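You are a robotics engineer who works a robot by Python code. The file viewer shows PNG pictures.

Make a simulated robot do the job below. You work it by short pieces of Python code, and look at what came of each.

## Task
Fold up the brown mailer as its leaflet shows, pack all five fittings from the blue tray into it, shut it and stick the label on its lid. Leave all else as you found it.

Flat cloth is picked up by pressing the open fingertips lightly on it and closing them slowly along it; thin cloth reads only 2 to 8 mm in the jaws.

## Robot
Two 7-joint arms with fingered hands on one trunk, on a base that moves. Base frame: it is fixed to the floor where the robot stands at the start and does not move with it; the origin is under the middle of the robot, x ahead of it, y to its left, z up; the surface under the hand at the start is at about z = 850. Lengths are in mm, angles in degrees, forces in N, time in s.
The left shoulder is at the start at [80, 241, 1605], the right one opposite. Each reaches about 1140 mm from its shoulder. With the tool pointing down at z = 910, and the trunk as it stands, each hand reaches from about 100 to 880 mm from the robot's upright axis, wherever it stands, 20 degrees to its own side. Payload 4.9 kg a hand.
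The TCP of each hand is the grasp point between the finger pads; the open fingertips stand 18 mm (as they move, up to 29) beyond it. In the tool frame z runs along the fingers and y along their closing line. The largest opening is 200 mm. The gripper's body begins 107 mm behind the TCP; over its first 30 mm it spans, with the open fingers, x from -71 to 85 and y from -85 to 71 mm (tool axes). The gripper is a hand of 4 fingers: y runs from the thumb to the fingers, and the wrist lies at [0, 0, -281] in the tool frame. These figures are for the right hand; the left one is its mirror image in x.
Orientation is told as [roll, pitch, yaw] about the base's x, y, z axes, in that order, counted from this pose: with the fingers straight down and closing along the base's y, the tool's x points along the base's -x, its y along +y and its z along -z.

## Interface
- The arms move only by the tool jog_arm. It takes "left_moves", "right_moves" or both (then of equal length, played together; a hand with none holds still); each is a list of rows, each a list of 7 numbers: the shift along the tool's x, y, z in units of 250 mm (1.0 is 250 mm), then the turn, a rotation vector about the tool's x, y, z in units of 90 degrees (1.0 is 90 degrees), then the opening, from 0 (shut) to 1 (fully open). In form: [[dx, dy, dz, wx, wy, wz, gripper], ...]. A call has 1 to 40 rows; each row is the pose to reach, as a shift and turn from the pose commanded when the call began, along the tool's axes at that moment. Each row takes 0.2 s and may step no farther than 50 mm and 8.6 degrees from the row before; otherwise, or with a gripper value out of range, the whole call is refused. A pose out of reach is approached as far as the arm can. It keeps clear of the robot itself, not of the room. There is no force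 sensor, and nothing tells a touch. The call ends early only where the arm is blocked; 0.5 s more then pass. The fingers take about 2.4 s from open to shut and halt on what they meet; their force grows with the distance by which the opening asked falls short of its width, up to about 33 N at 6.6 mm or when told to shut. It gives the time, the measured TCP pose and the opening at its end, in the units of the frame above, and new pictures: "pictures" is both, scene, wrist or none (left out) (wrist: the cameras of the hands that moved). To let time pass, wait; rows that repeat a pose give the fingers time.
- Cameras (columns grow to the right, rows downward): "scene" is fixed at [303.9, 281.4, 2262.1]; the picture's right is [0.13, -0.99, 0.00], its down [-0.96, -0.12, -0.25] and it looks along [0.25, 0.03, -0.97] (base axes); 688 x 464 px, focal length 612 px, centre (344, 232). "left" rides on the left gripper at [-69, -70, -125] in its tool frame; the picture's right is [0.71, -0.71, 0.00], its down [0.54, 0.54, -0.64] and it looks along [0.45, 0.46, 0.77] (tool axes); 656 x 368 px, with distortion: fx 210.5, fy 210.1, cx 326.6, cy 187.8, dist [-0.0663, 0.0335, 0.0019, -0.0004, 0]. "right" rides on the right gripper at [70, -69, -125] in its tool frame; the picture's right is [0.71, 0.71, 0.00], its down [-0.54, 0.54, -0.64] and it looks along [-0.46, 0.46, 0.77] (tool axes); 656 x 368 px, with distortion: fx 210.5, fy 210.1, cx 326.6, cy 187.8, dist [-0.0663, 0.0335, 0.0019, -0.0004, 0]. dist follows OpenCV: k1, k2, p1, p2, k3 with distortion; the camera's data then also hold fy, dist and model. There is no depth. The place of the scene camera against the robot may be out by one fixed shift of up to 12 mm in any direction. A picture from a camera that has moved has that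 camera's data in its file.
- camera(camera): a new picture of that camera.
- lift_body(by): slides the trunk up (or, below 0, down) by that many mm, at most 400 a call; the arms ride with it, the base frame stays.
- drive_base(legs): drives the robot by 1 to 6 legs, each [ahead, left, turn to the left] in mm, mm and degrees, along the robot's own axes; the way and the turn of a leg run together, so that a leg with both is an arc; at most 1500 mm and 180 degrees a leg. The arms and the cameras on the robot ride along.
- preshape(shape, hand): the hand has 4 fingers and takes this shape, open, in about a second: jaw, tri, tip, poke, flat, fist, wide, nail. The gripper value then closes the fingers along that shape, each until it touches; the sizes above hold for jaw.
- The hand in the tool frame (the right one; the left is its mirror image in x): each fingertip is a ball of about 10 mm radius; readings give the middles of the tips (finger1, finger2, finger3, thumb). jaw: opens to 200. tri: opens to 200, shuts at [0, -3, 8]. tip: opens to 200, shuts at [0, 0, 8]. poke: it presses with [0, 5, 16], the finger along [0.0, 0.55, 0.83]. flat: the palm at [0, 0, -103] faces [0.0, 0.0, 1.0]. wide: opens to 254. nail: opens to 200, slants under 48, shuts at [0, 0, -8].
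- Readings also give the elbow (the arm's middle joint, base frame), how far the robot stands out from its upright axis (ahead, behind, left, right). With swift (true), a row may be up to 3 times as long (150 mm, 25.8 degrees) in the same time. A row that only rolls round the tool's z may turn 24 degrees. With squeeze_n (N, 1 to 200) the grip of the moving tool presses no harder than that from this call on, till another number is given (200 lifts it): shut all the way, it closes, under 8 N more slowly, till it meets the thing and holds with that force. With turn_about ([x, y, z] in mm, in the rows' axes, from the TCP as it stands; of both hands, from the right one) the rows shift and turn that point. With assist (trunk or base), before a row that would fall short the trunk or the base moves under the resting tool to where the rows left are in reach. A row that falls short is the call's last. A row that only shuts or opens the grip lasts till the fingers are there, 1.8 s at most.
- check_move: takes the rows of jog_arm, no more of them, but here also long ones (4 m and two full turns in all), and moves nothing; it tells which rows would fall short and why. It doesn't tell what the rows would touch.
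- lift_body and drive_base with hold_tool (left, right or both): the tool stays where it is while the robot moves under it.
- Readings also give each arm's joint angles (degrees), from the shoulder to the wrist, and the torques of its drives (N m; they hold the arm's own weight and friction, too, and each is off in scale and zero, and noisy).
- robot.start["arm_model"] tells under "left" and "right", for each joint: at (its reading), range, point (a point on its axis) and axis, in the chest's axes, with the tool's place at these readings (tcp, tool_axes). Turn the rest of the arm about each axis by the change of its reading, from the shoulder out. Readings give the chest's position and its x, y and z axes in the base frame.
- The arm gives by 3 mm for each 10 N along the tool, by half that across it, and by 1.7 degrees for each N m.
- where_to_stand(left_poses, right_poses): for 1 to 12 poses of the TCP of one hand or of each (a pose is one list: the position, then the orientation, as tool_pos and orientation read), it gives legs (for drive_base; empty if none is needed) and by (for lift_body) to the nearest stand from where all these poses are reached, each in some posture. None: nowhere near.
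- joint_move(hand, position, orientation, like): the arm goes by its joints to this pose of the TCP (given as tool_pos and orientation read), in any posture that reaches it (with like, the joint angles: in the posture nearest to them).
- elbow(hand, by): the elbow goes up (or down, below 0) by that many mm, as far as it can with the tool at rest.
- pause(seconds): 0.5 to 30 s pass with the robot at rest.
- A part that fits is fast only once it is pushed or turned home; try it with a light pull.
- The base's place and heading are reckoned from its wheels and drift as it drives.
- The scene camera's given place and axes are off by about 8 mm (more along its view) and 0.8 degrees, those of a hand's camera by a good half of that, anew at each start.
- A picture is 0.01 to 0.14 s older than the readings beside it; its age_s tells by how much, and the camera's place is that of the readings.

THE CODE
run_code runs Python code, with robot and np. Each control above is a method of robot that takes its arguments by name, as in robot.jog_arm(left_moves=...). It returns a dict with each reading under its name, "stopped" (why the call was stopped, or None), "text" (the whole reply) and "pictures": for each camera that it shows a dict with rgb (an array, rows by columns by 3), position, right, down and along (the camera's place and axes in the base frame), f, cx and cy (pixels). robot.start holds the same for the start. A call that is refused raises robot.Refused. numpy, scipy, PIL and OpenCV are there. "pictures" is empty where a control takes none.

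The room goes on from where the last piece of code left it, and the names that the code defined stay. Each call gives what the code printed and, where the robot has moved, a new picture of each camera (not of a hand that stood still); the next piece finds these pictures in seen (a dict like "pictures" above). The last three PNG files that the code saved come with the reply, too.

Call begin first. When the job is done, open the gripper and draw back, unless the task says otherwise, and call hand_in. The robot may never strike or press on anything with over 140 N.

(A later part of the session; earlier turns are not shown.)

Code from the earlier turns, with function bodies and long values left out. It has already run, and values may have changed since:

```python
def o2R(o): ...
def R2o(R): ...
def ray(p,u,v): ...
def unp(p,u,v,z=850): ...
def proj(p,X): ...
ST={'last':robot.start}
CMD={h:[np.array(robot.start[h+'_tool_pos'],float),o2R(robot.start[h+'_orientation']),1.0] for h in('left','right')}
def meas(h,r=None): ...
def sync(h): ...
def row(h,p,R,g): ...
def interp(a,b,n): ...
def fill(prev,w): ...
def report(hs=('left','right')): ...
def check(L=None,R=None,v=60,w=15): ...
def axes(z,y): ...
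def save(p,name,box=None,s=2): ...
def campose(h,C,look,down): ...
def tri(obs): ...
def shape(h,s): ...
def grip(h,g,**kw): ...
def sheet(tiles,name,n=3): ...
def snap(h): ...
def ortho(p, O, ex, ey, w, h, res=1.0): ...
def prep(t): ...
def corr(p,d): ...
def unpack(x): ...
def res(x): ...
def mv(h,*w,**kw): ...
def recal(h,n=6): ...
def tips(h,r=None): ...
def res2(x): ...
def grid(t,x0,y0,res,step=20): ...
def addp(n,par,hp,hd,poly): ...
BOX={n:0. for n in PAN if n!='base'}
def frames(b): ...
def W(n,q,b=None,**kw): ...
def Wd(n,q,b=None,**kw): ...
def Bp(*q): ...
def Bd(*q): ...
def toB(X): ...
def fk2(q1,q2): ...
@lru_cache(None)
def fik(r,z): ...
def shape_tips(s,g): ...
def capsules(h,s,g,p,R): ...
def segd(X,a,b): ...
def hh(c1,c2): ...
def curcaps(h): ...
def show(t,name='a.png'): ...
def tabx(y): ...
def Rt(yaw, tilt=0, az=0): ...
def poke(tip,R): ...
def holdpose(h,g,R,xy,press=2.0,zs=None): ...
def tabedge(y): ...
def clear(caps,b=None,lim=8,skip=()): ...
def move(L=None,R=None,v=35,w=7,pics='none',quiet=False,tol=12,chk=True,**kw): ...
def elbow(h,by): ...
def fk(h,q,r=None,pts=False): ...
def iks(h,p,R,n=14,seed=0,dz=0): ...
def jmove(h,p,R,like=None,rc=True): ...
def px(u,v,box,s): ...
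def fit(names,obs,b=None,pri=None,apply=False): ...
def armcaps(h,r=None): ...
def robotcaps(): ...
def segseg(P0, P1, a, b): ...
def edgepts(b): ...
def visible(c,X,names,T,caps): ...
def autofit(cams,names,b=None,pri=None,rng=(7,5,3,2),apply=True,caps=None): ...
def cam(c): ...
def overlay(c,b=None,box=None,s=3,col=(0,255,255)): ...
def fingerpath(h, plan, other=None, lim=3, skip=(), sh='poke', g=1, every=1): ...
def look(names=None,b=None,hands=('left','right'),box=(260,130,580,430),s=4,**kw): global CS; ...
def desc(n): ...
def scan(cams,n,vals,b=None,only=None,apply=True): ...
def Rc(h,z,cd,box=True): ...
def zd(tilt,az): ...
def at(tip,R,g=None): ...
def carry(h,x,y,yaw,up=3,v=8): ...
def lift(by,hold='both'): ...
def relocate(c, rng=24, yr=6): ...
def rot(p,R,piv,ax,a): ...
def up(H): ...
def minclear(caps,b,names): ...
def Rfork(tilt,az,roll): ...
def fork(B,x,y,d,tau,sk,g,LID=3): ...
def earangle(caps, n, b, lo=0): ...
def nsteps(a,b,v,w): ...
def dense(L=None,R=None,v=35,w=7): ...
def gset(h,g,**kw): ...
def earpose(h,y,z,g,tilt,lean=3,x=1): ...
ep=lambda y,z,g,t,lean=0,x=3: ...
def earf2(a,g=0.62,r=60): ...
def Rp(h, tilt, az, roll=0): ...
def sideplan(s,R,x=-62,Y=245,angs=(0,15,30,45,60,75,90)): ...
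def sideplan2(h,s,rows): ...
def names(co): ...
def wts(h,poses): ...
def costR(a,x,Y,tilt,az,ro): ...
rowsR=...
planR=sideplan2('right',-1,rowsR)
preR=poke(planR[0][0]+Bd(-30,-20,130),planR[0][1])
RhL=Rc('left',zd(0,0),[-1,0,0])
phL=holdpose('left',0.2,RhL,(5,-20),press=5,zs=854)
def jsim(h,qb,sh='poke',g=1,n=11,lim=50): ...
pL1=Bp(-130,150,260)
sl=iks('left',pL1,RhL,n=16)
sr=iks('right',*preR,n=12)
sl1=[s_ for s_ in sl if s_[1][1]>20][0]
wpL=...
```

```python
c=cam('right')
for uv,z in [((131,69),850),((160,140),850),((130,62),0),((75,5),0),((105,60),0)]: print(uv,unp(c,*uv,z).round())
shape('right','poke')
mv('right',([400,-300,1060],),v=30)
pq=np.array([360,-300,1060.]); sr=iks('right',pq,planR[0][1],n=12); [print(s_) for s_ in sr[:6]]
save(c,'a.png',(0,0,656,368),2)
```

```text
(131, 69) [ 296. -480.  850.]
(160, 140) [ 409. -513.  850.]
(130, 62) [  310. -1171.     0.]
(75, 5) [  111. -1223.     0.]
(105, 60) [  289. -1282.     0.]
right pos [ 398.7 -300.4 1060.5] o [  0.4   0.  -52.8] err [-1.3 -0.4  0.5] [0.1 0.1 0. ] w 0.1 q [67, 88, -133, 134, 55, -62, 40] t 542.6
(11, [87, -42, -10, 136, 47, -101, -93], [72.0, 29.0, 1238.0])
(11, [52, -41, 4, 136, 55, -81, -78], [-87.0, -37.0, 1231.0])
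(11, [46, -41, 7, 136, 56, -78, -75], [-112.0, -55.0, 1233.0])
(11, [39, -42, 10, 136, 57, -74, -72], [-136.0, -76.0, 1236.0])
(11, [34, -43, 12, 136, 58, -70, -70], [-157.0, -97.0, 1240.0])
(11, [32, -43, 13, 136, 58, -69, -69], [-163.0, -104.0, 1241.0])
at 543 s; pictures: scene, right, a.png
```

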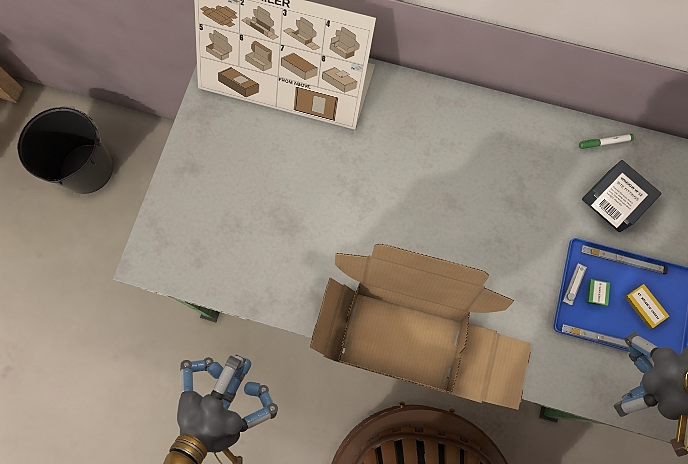

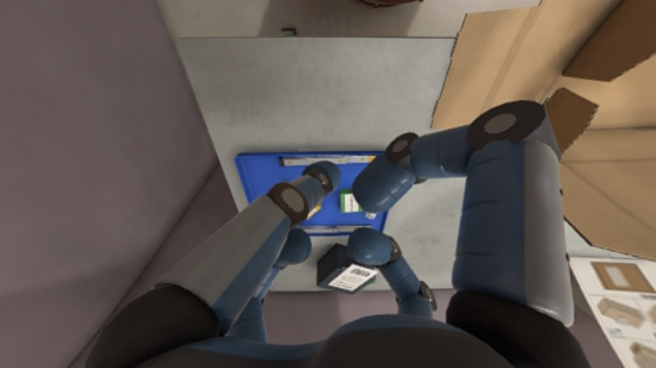

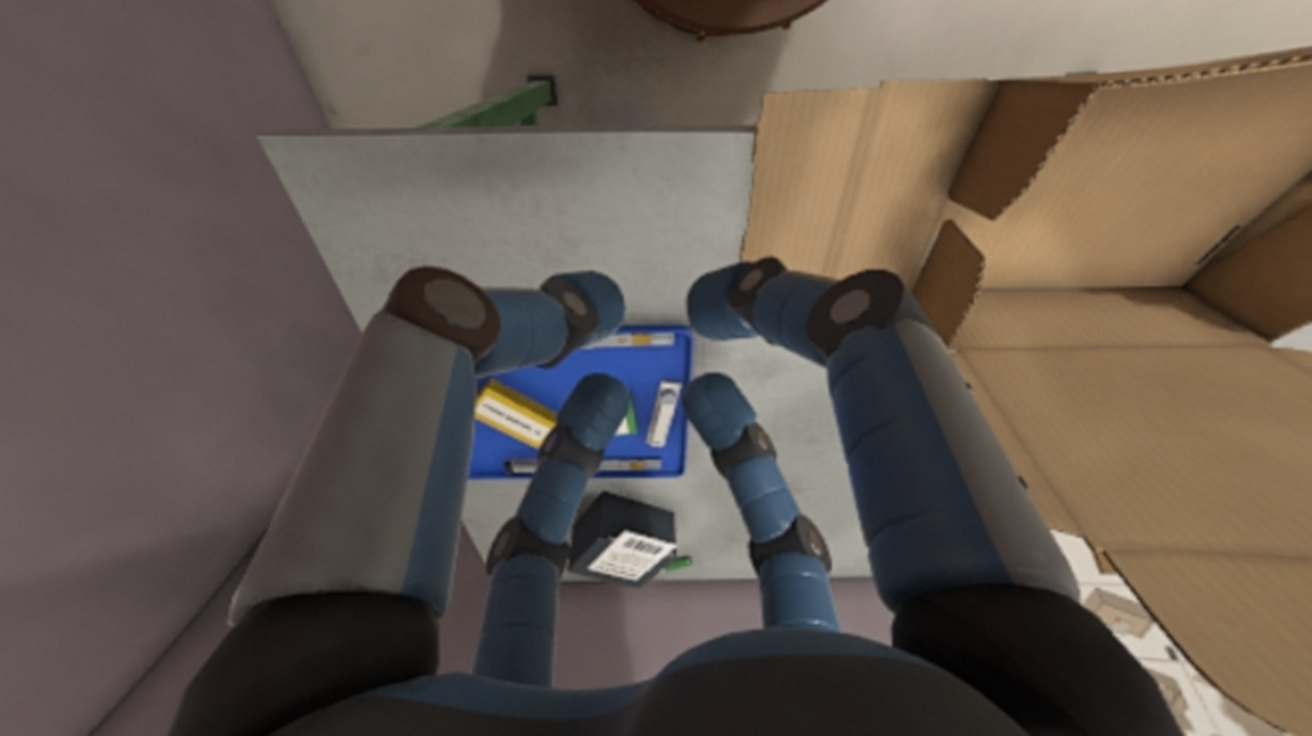

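```python
pq=np.array([350,-260,1030.]); sr=iks('right',pq,planR[0][1],n=16); [print(s_) for s_ in sr[:10]]
cand=[s_ for s_ in sr if s_[2][1]<-230 and s_[1][1]<0]
print(cand[:2])
jmove('right',pq,planR[0][1],like=cand[0][1])
check(R=[preR,poke(planR[0][0]+Bd(-35,-10,-6),planR[0][1])]+[poke(t,R) for t,R,a in planR])
```

```text
(14, [88, -48, -9, 133, 46, -97, -100], [70.0, 64.0, 1268.0])
(14, [61, -46, -1, 133, 53, -80, -87], [-69.0, 16.0, 1258.0])
(14, [45, -47, 4, 133, 56, -70, -79], [-138.0, -35.0, 1259.0])
(14, [44, -47, 4, 133, 56, -70, -79], [-140.0, -38.0, 1259.0])
(14, [44, -47, 4, 133, 56, -70, -79], [-141.0, -38.0, 1260.0])
(14, [44, -47, 4, 133, 56, -70, -79], [-142.0, -39.0, 1260.0])
(14, [40, -47, 5, 133, 56, -68, -77], [-154.0, -51.0, 1261.0])
(14, [37, -47, 6, 133, 56, -65, -75], [-168.0, -66.0, 1262.0])
(14, [28, -48, 9, 133, 57, -59, -71], [-198.0, -106.0, 1267.0])
(14, [27, -48, 9, 133, 57, -58, -70], [-202.0, -111.0, 1268.0])
[(5, [-30, -61, 18, 133, 24, -21, -10], [-238.0, -440.0, 1341.0]), (2, [-40, -64, 18, 133, 0, -19, 19], [-208.0, -500.0, 1360.0])]
right pos [ 349.8 -259.8 1029.4] o [ 54.3   0.3 -69.5] err [-0.2  0.2 -0.6] [ 0.4 -0.2  0.1] w 0.1 q [-31, -61, 18, 133, 26, -20, -11] t 556.6
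every row is in reach
right fingertips at the last pose, as now bent (base frame): [[308.0, 53.0, 1007.0], [344.0, 33.0, 1033.0], [338.0, -8.0, 1007.0], [352.0, 37.0, 975.0]]
at 557 s; pictures: scene, right
```

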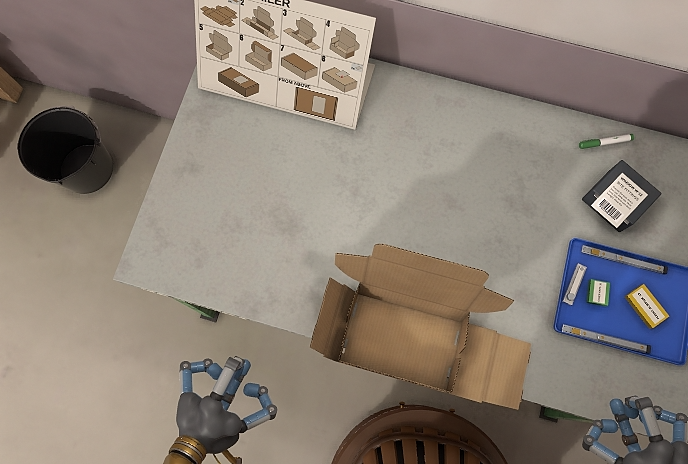

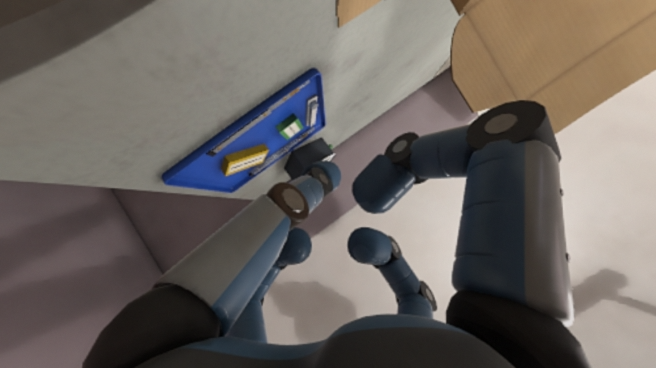

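```python
shape('left','jaw'); gset('left',0.2); gset('left',0.2)
mv('left',*wpL[:3],v=30)
b=look(['x','y','yaw','SL','B','F'],{},box=(200,160,560,460),s=3)
phL=holdpose('left',0.2,RhL,(5,-15),press=4,zs=854)
mv('left',(phL+[0,0,15],),v=20); mv('left',(phL,),v=5)
planR=sideplan2('right',-1,rowsR)
fingerpath('right',planR,curcaps('left'),lim=4)
mv('right',preR,poke(planR[0][0]+Bd(-38,-10,-6),planR[0][1]),v=22)
b=look(None,{},box=(240,160,600,460),s=3)
```

```text
left tips [[-31, 0, 9], [0, 30, 8], [30, 0, 8], [0, -29, 7]]
left tips [[-31, 0, 9], [0, 30, 8], [30, 0, 8], [0, -29, 7]]
left pos [440.4 146.  975.7] o [  -0.2    0.  -142.5] err [ 4.8  0.5 -1.3] [0.2 0.1 0.1] w 40.0 q [-31, -9, 15, 120, 2, -111, -35] t 566.6
{'x': '433.3±0.2', 'y': '164.3±0.3', 'yaw': '-7.5±0.1', 'SL': '65.7±0.3', 'B': '79.0±0.1', 'F': '88.3±0.3'} n [491, 273, 42] med 0.7
left pos [438.8 152.7 881.9] o [  -0.2    0.  -142.6] err [ 2.5  3.9 -1.1] [0.2 0.1 0. ] w 40.0 q [-31, -12, 14, 108, 3, -97, -35] t 568.7
left pos [439.4 150.6 872.5] o [-1.000e-01  1.000e-01 -1.426e+02] err [3.1 1.8 4.5] [ 0.1 -0.   0. ] w 41.0 q [-31, -11, 14, 107, 3, -96, -35] t 569.6
{'SR': 0} [ -64. -250.  -12.] {'thb/IR': 0.6, 'thtip/IR': -1.5} (152.7, 'f1a', 'f1a') {}
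{'SR': 15} [ -64. -249.   20.] {'f3tip/IR': 3.7, 'thb/IR': 3.3, 'thtip/IR': 0.6} (145.0, 'f1a', 'f1a') {}
{'SR': 30} [ -64. -239.   51.] {'thtip/IR': 1.1} (136.5, 'f1b', 'f1a') {}
{'SR': 45} [ -64. -222.   79.] {'thtip/IR': 1.1} (126.3, 'f1b', 'palm') {}
{'SR': 60} [ -64. -199.  101.] {'thtip/IR': 1.1} (103.9, 'f1b', 'palm') {}
{'SR': 75} [ -64. -170.  116.] {'thtip/IR': 1.1} (86.7, 'f1a', 'cam') {}
{'SR': 90} [ -63. -139.  124.] {'thtip/IR': 1.0} (60.7, 'thtip', 'palm') {}
right pos [292.5 -83.  839. ] o [ 54.1  -0.1 -69.6] err [ 0.4 -0.5  0.7] [-0.1 -0.1 -0.1] w 0.1 q [-8, -47, -10, 103, 6, -2, -16] t 573.4
at 573 s; pictures: scene, right, left, a.png, b.png
```

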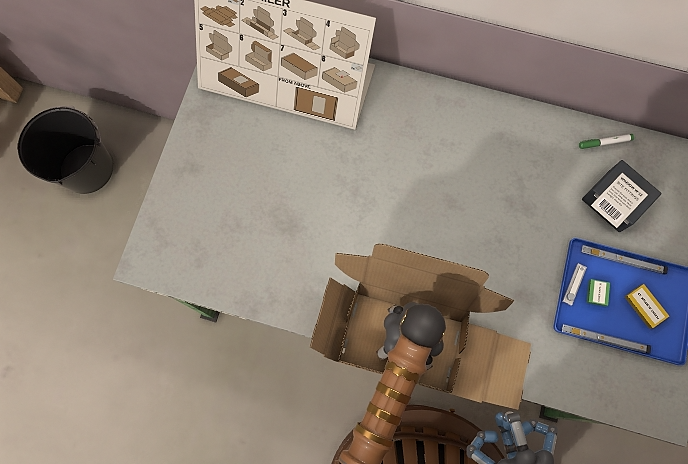

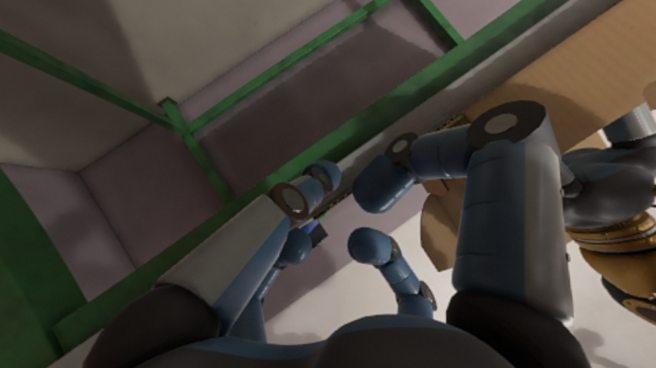

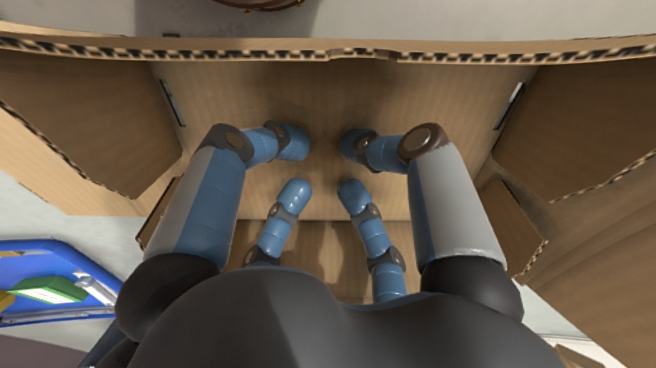

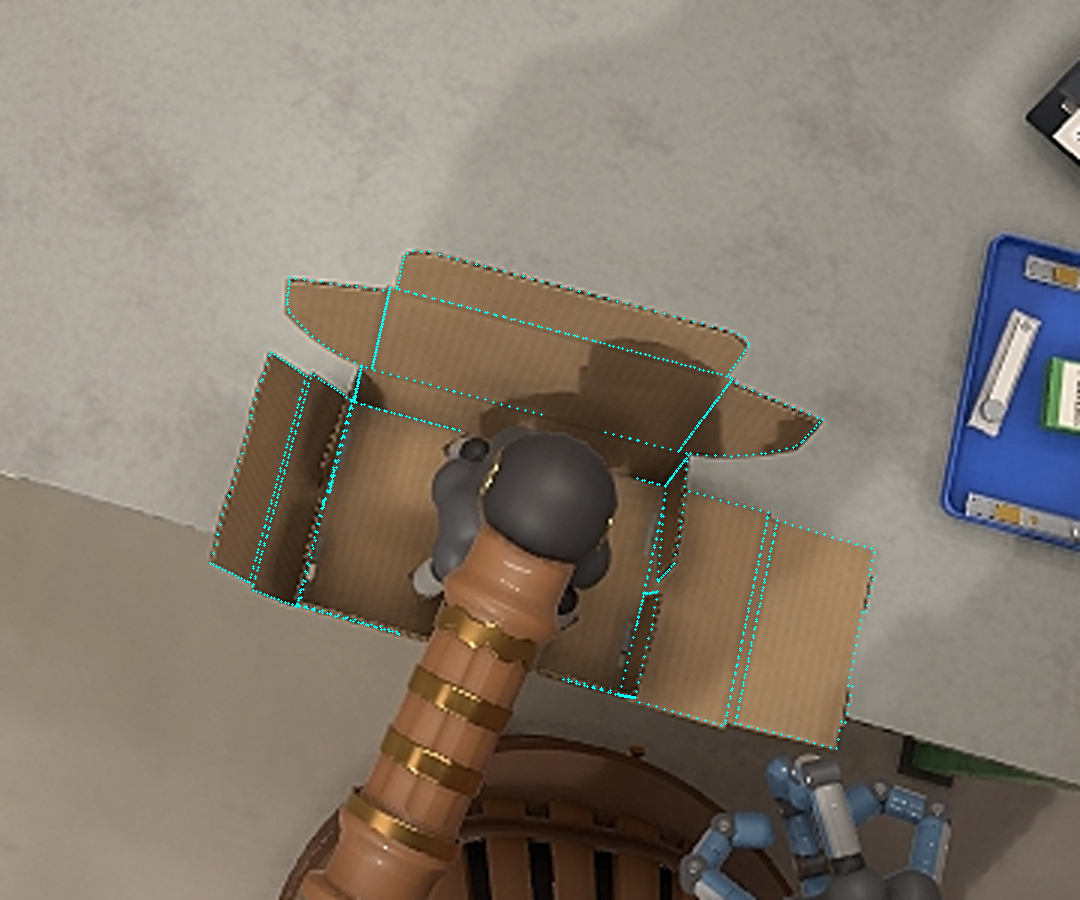

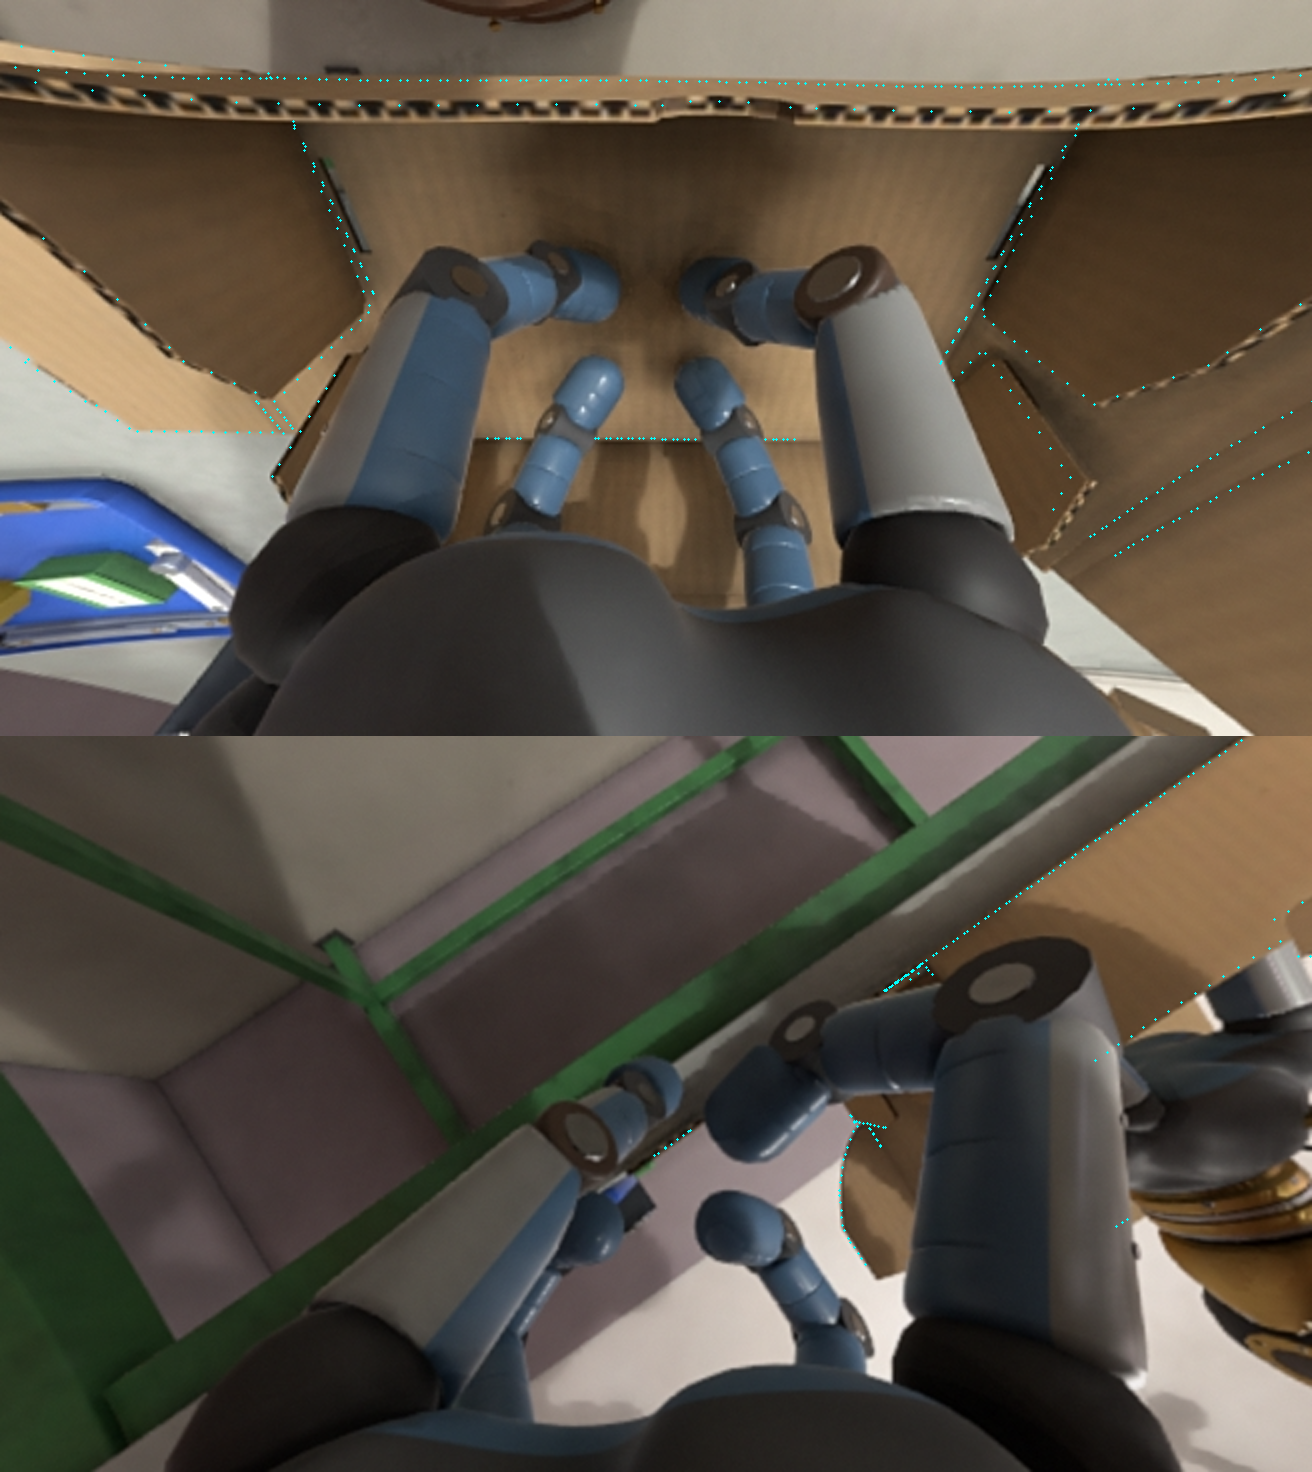

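```python
mv('right',poke(planR[0][0]+Bd(0,0,-6),planR[0][1]),v=9)
mv('right',*[poke(t,R) for t,R,a in planR[:4]],v=9)
b=look(['x','y','yaw','SR','IR'],{'SR':44,'TR':3,'IR':3},box=(240,160,600,460),s=3)
```

```text
right pos [332.  -79.1 836.8] o [ 54.1  -0.1 -69.6] err [ 0.9 -1.6 -1.5] [-0.1 -0.1 -0.1] w 0.1 q [-7, -44, -10, 103, 6, -6, -16] t 575.1
right pos [334.1 -49.1 935.9] o [ 51.9   0.  -71.5] err [-0.6  0.7  0.5] [-0.   0.1 -0. ] w 0.1 q [-7, -48, -16, 119, -18, -21, 7] t 578.9
{'x': '432.6±0.2', 'y': '165.0±0.2', 'yaw': '-7.6±0.1', 'SR': '41.7±0.6', 'IR': '4.4±1.5'} n [521, 198, 204] med 0.66
at 579 s; pictures: scene, right, a.png, b.png
```

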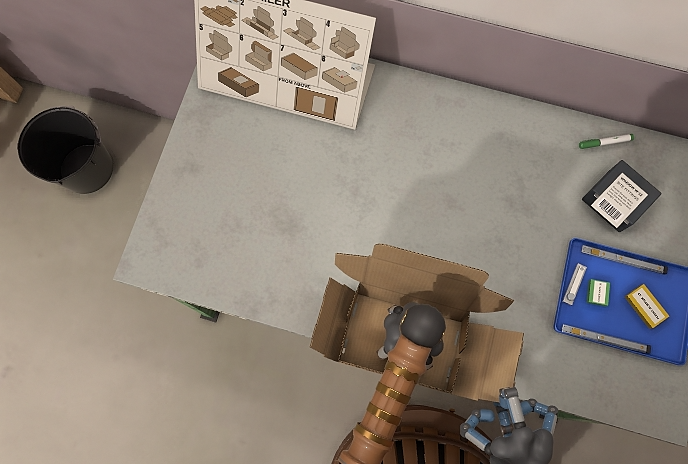

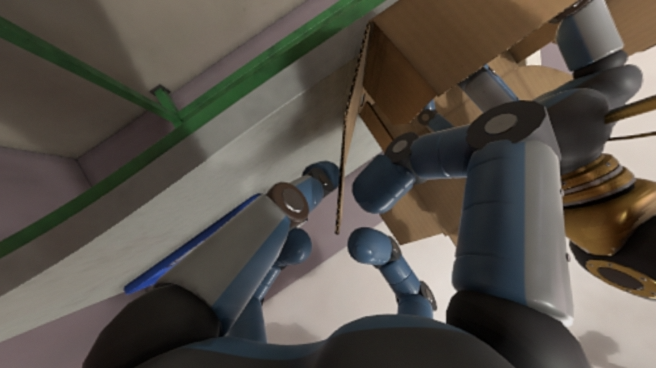

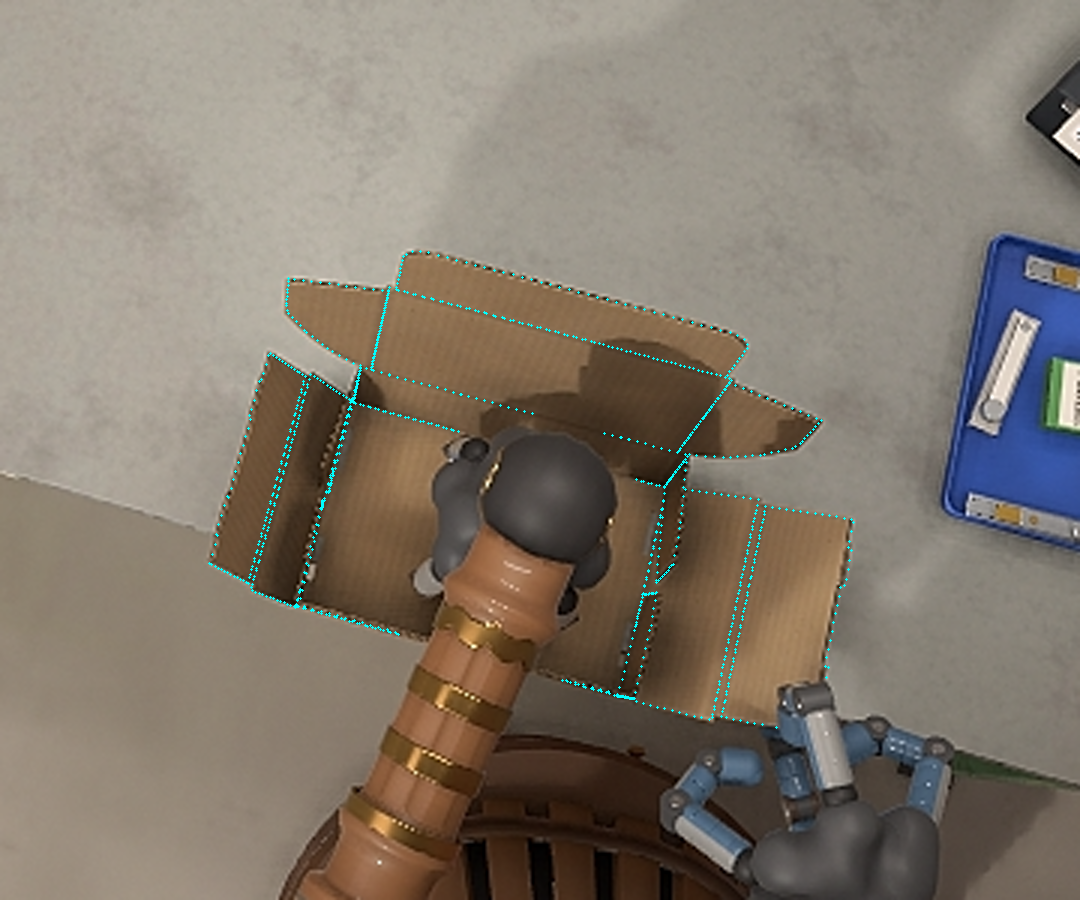

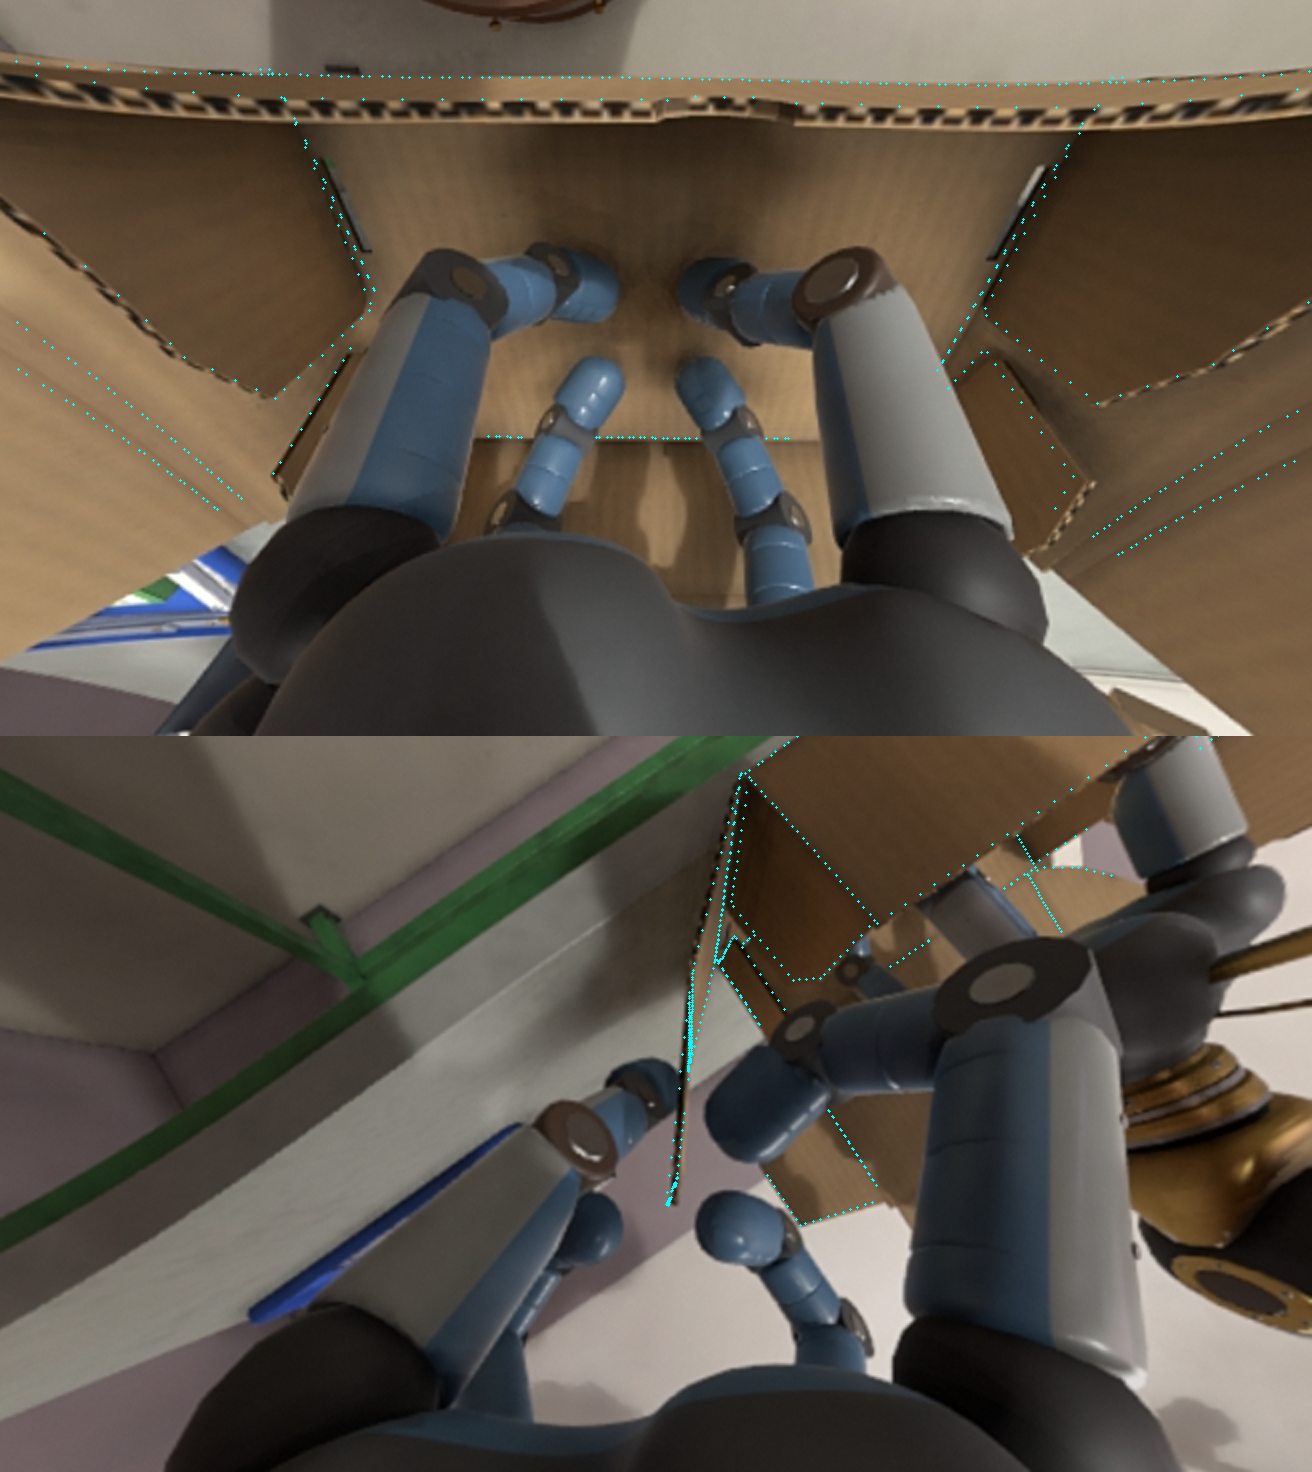

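```python
planR=sideplan2('right',-1,rowsR)
mv('right',*[poke(t,R) for t,R,a in planR[4:]],v=9)
tE,RE,_=planR[-1]
mv('right',poke(tE+Bd(0,8,0),RE),v=4)
robot.pause(seconds=7)
b=look(['x','y','yaw','SR','IR'],{'SR':89,'TR':4,'IR':4,'eFR':90,'eBR':90},box=(240,160,600,460),s=3)
```

```text
right pos [347.6  32.4 980.1] o [ 46.   -0.1 -63.5] err [ 0.9 -1.  -0.6] [-0.1 -0.   0.1] w 0.1 q [-12, -40, -24, 125, -20, -42, 7] t 581.8
right pos [347.9  40.5 980.7] o [ 45.9   0.  -63.5] err [ 0.2 -0.8  0. ] [-0.   0.1  0.1] w 0.1 q [-13, -40, -25, 125, -22, -42, 9] t 583.5
{'x': '435.8±0.2', 'y': '170.8±0.3', 'yaw': '-8.7±0.1', 'SR': '86.8±0.8', 'IR': '6.4±1.9'} n [498, 190, 184] med 0.66
at 590 s; pictures: scene, right, a.png, b.png
```

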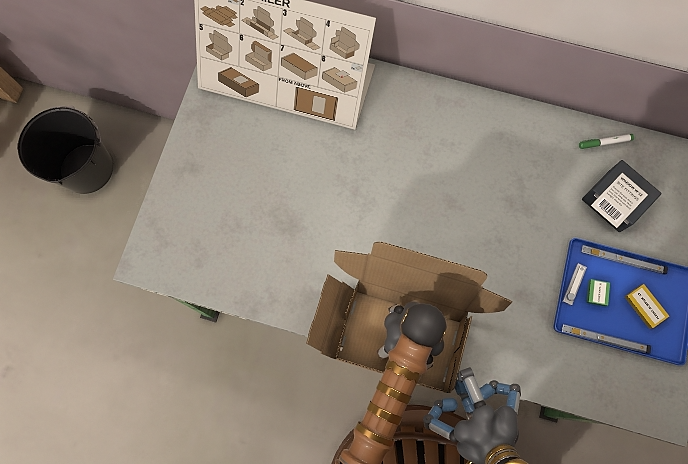

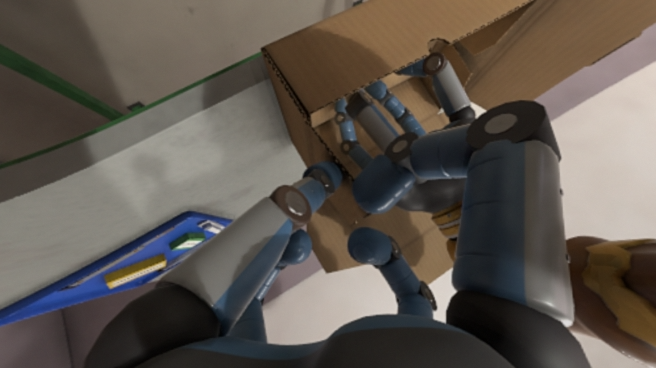

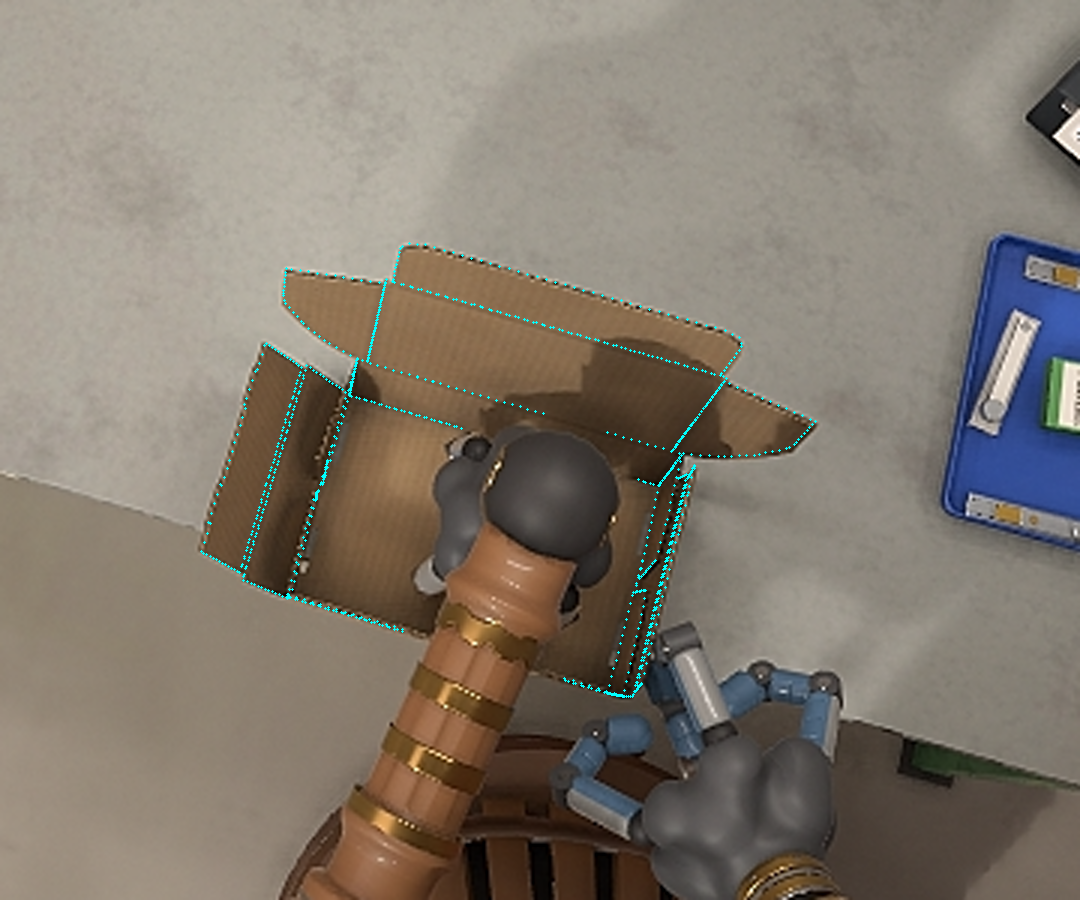

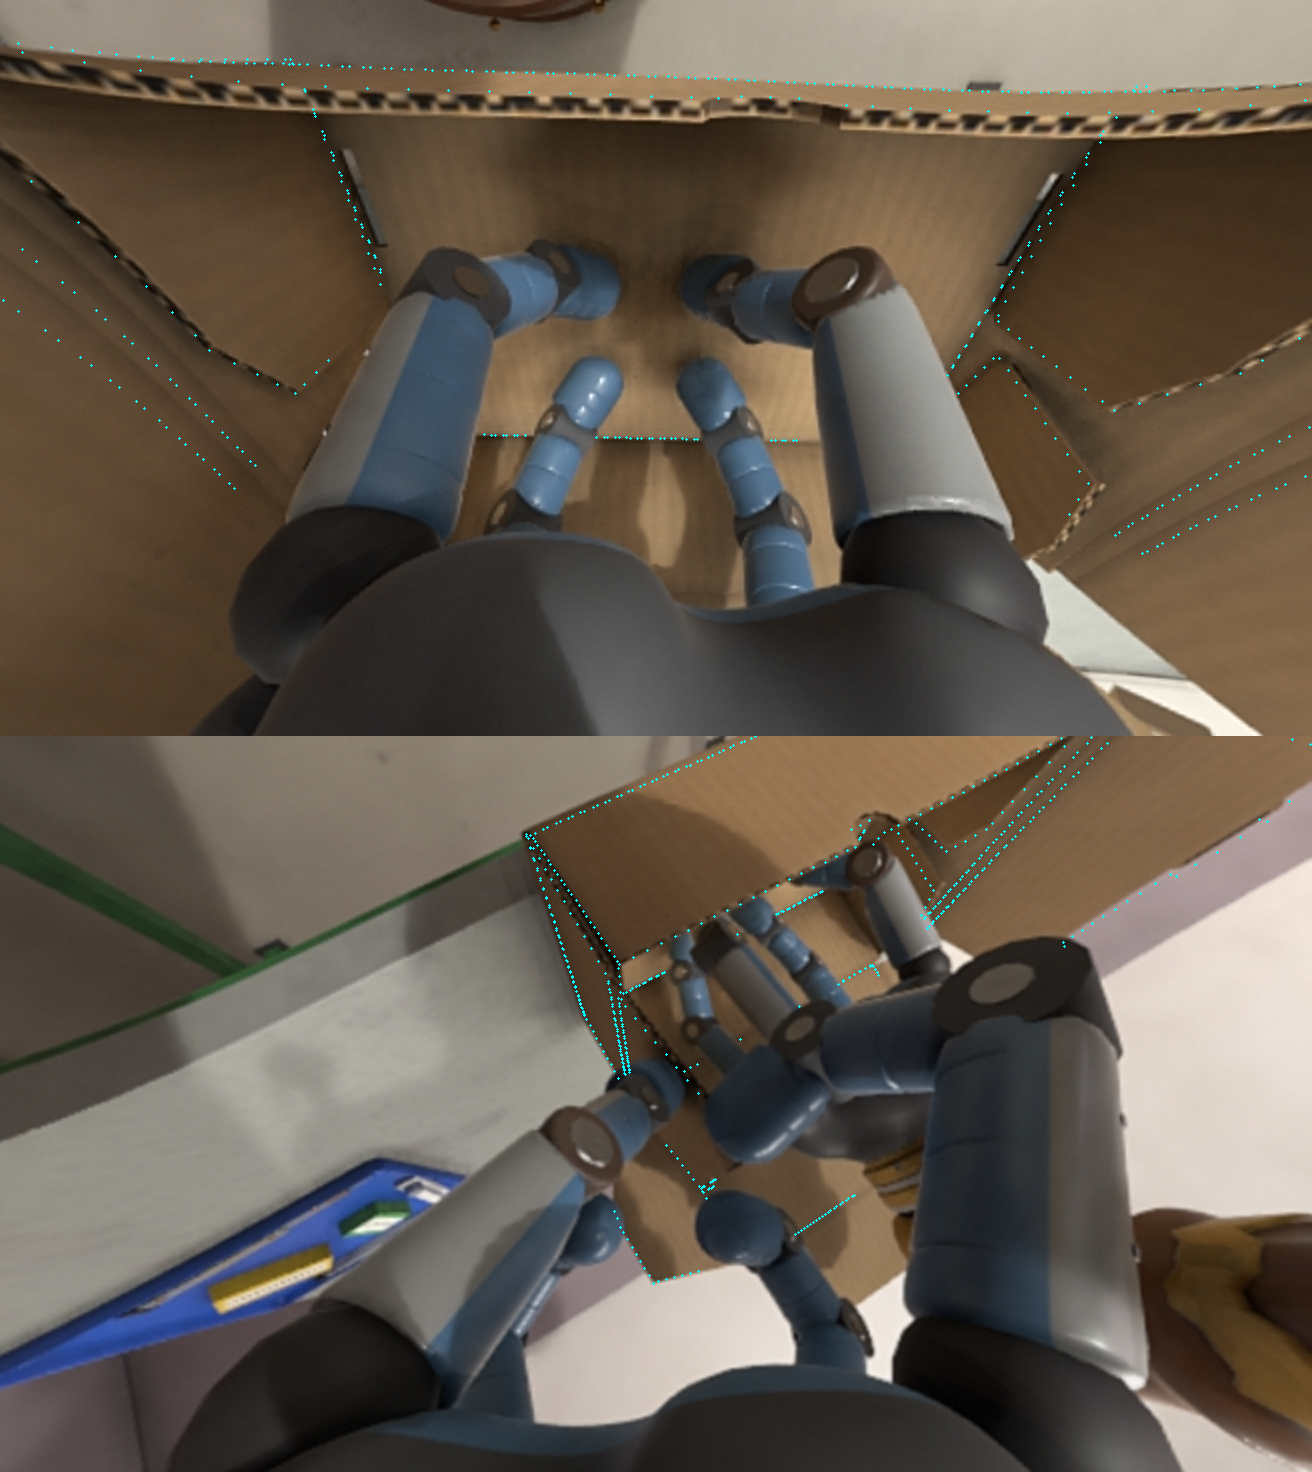

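```python
mv('right',poke(tE+Bd(0,11,0),RE),v=4); robot.pause(seconds=3)
mv('right',poke(tE,RE),*[poke(t,R) for t,R,a in planR[5:2:-1]],v=12)
mv('right',(CMD['right'][0]+Bd(-30,-30,20),),([350,-240,1030],planR[0][1]),v=22)
mv('left',(CMD['left'][0]+[0,0,12],),v=6); mv('left',(CMD['left'][0]+Bd(-20,20,80),),v=20)
gset('left',0.3); gset('left',0.3)
b=look(['x','y','yaw','SR','IR','SL','IL','F','B'],{'SR':66,'TR':1,'IR':2},box=(240,160,600,460),s=3)
RP=Rc('left',zd(0,180),[-1,0,0]); tP=W('F',(-136,0,0)); pP=at(tP,RP)[0]
check(L=[(pP+[0,0,50],RP),(pP,),(pP+[70,-35,0],),(pP+[70,-35,60],)])
```

```text
right pos [348.5  44.9 980.1] o [ 45.9   0.  -63.5] err [ 0.1  0.6 -0.6] [-0.   0.1  0.1] w 0.1 q [-12, -39, -25, 125, -22, -43, 10] t 591.2
right pos [333.3 -49.  935.1] o [ 51.8  -0.1 -71.5] err [-0.5 -0.  -0.3] [-0.2  0.2  0.1] w 0.1 q [-10, -48, -16, 119, -24, -22, 14] t 596.6
right pos [ 349.6 -240.4 1029.2] o [ 54.   -0.2 -69.7] err [-0.4 -0.4 -0.8] [-0.2 -0.1 -0.1] w 0.1 q [-38, -62, 15, 134, -3, -20, 20] t 599.6
left pos [439.2 150.7 879.5] o [  -0.2    0.  -142.5] err [ 2.9  1.9 -0.5] [0.2 0.1 0.1] w 40.6 q [-30, -12, 14, 108, 3, -97, -35] t 600.5
left pos [421.6 174.  958.8] o [-1.000e-01  1.000e-01 -1.425e+02] err [ 2.   2.4 -1.2] [ 0.1 -0.   0.1] w 41.0 q [-29, -13, 15, 120, 3, -108, -37] t 602.0
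left tips [[-38, 0, 8], [-1, 39, 7], [41, 0, 7], [0, -39, 8]]
left tips [[-38, 0, 8], [-1, 39, 7], [41, 0, 7], [0, -39, 8]]
{'x': '434.5±0.2', 'y': '169.8±0.3', 'yaw': '-8.7±0.1', 'SR': '66.7±0.8', 'IR': '1.4±1.9', 'SL': '72.5±1.0', 'IL': '-13.9±2.3', 'F': '88.8±0.3', 'B': '78.8±0.1'} n [511, 229, 47] med 0.56
every row is in reach
left fingertips at the last pose, as now bent (base frame): [[394.0, 126.0, 965.0], [449.0, 117.0, 965.0], [458.0, 173.0, 965.0], [402.0, 181.0, 965.0]]
at 603 s; pictures: scene, right, left, a.png, b.png
```

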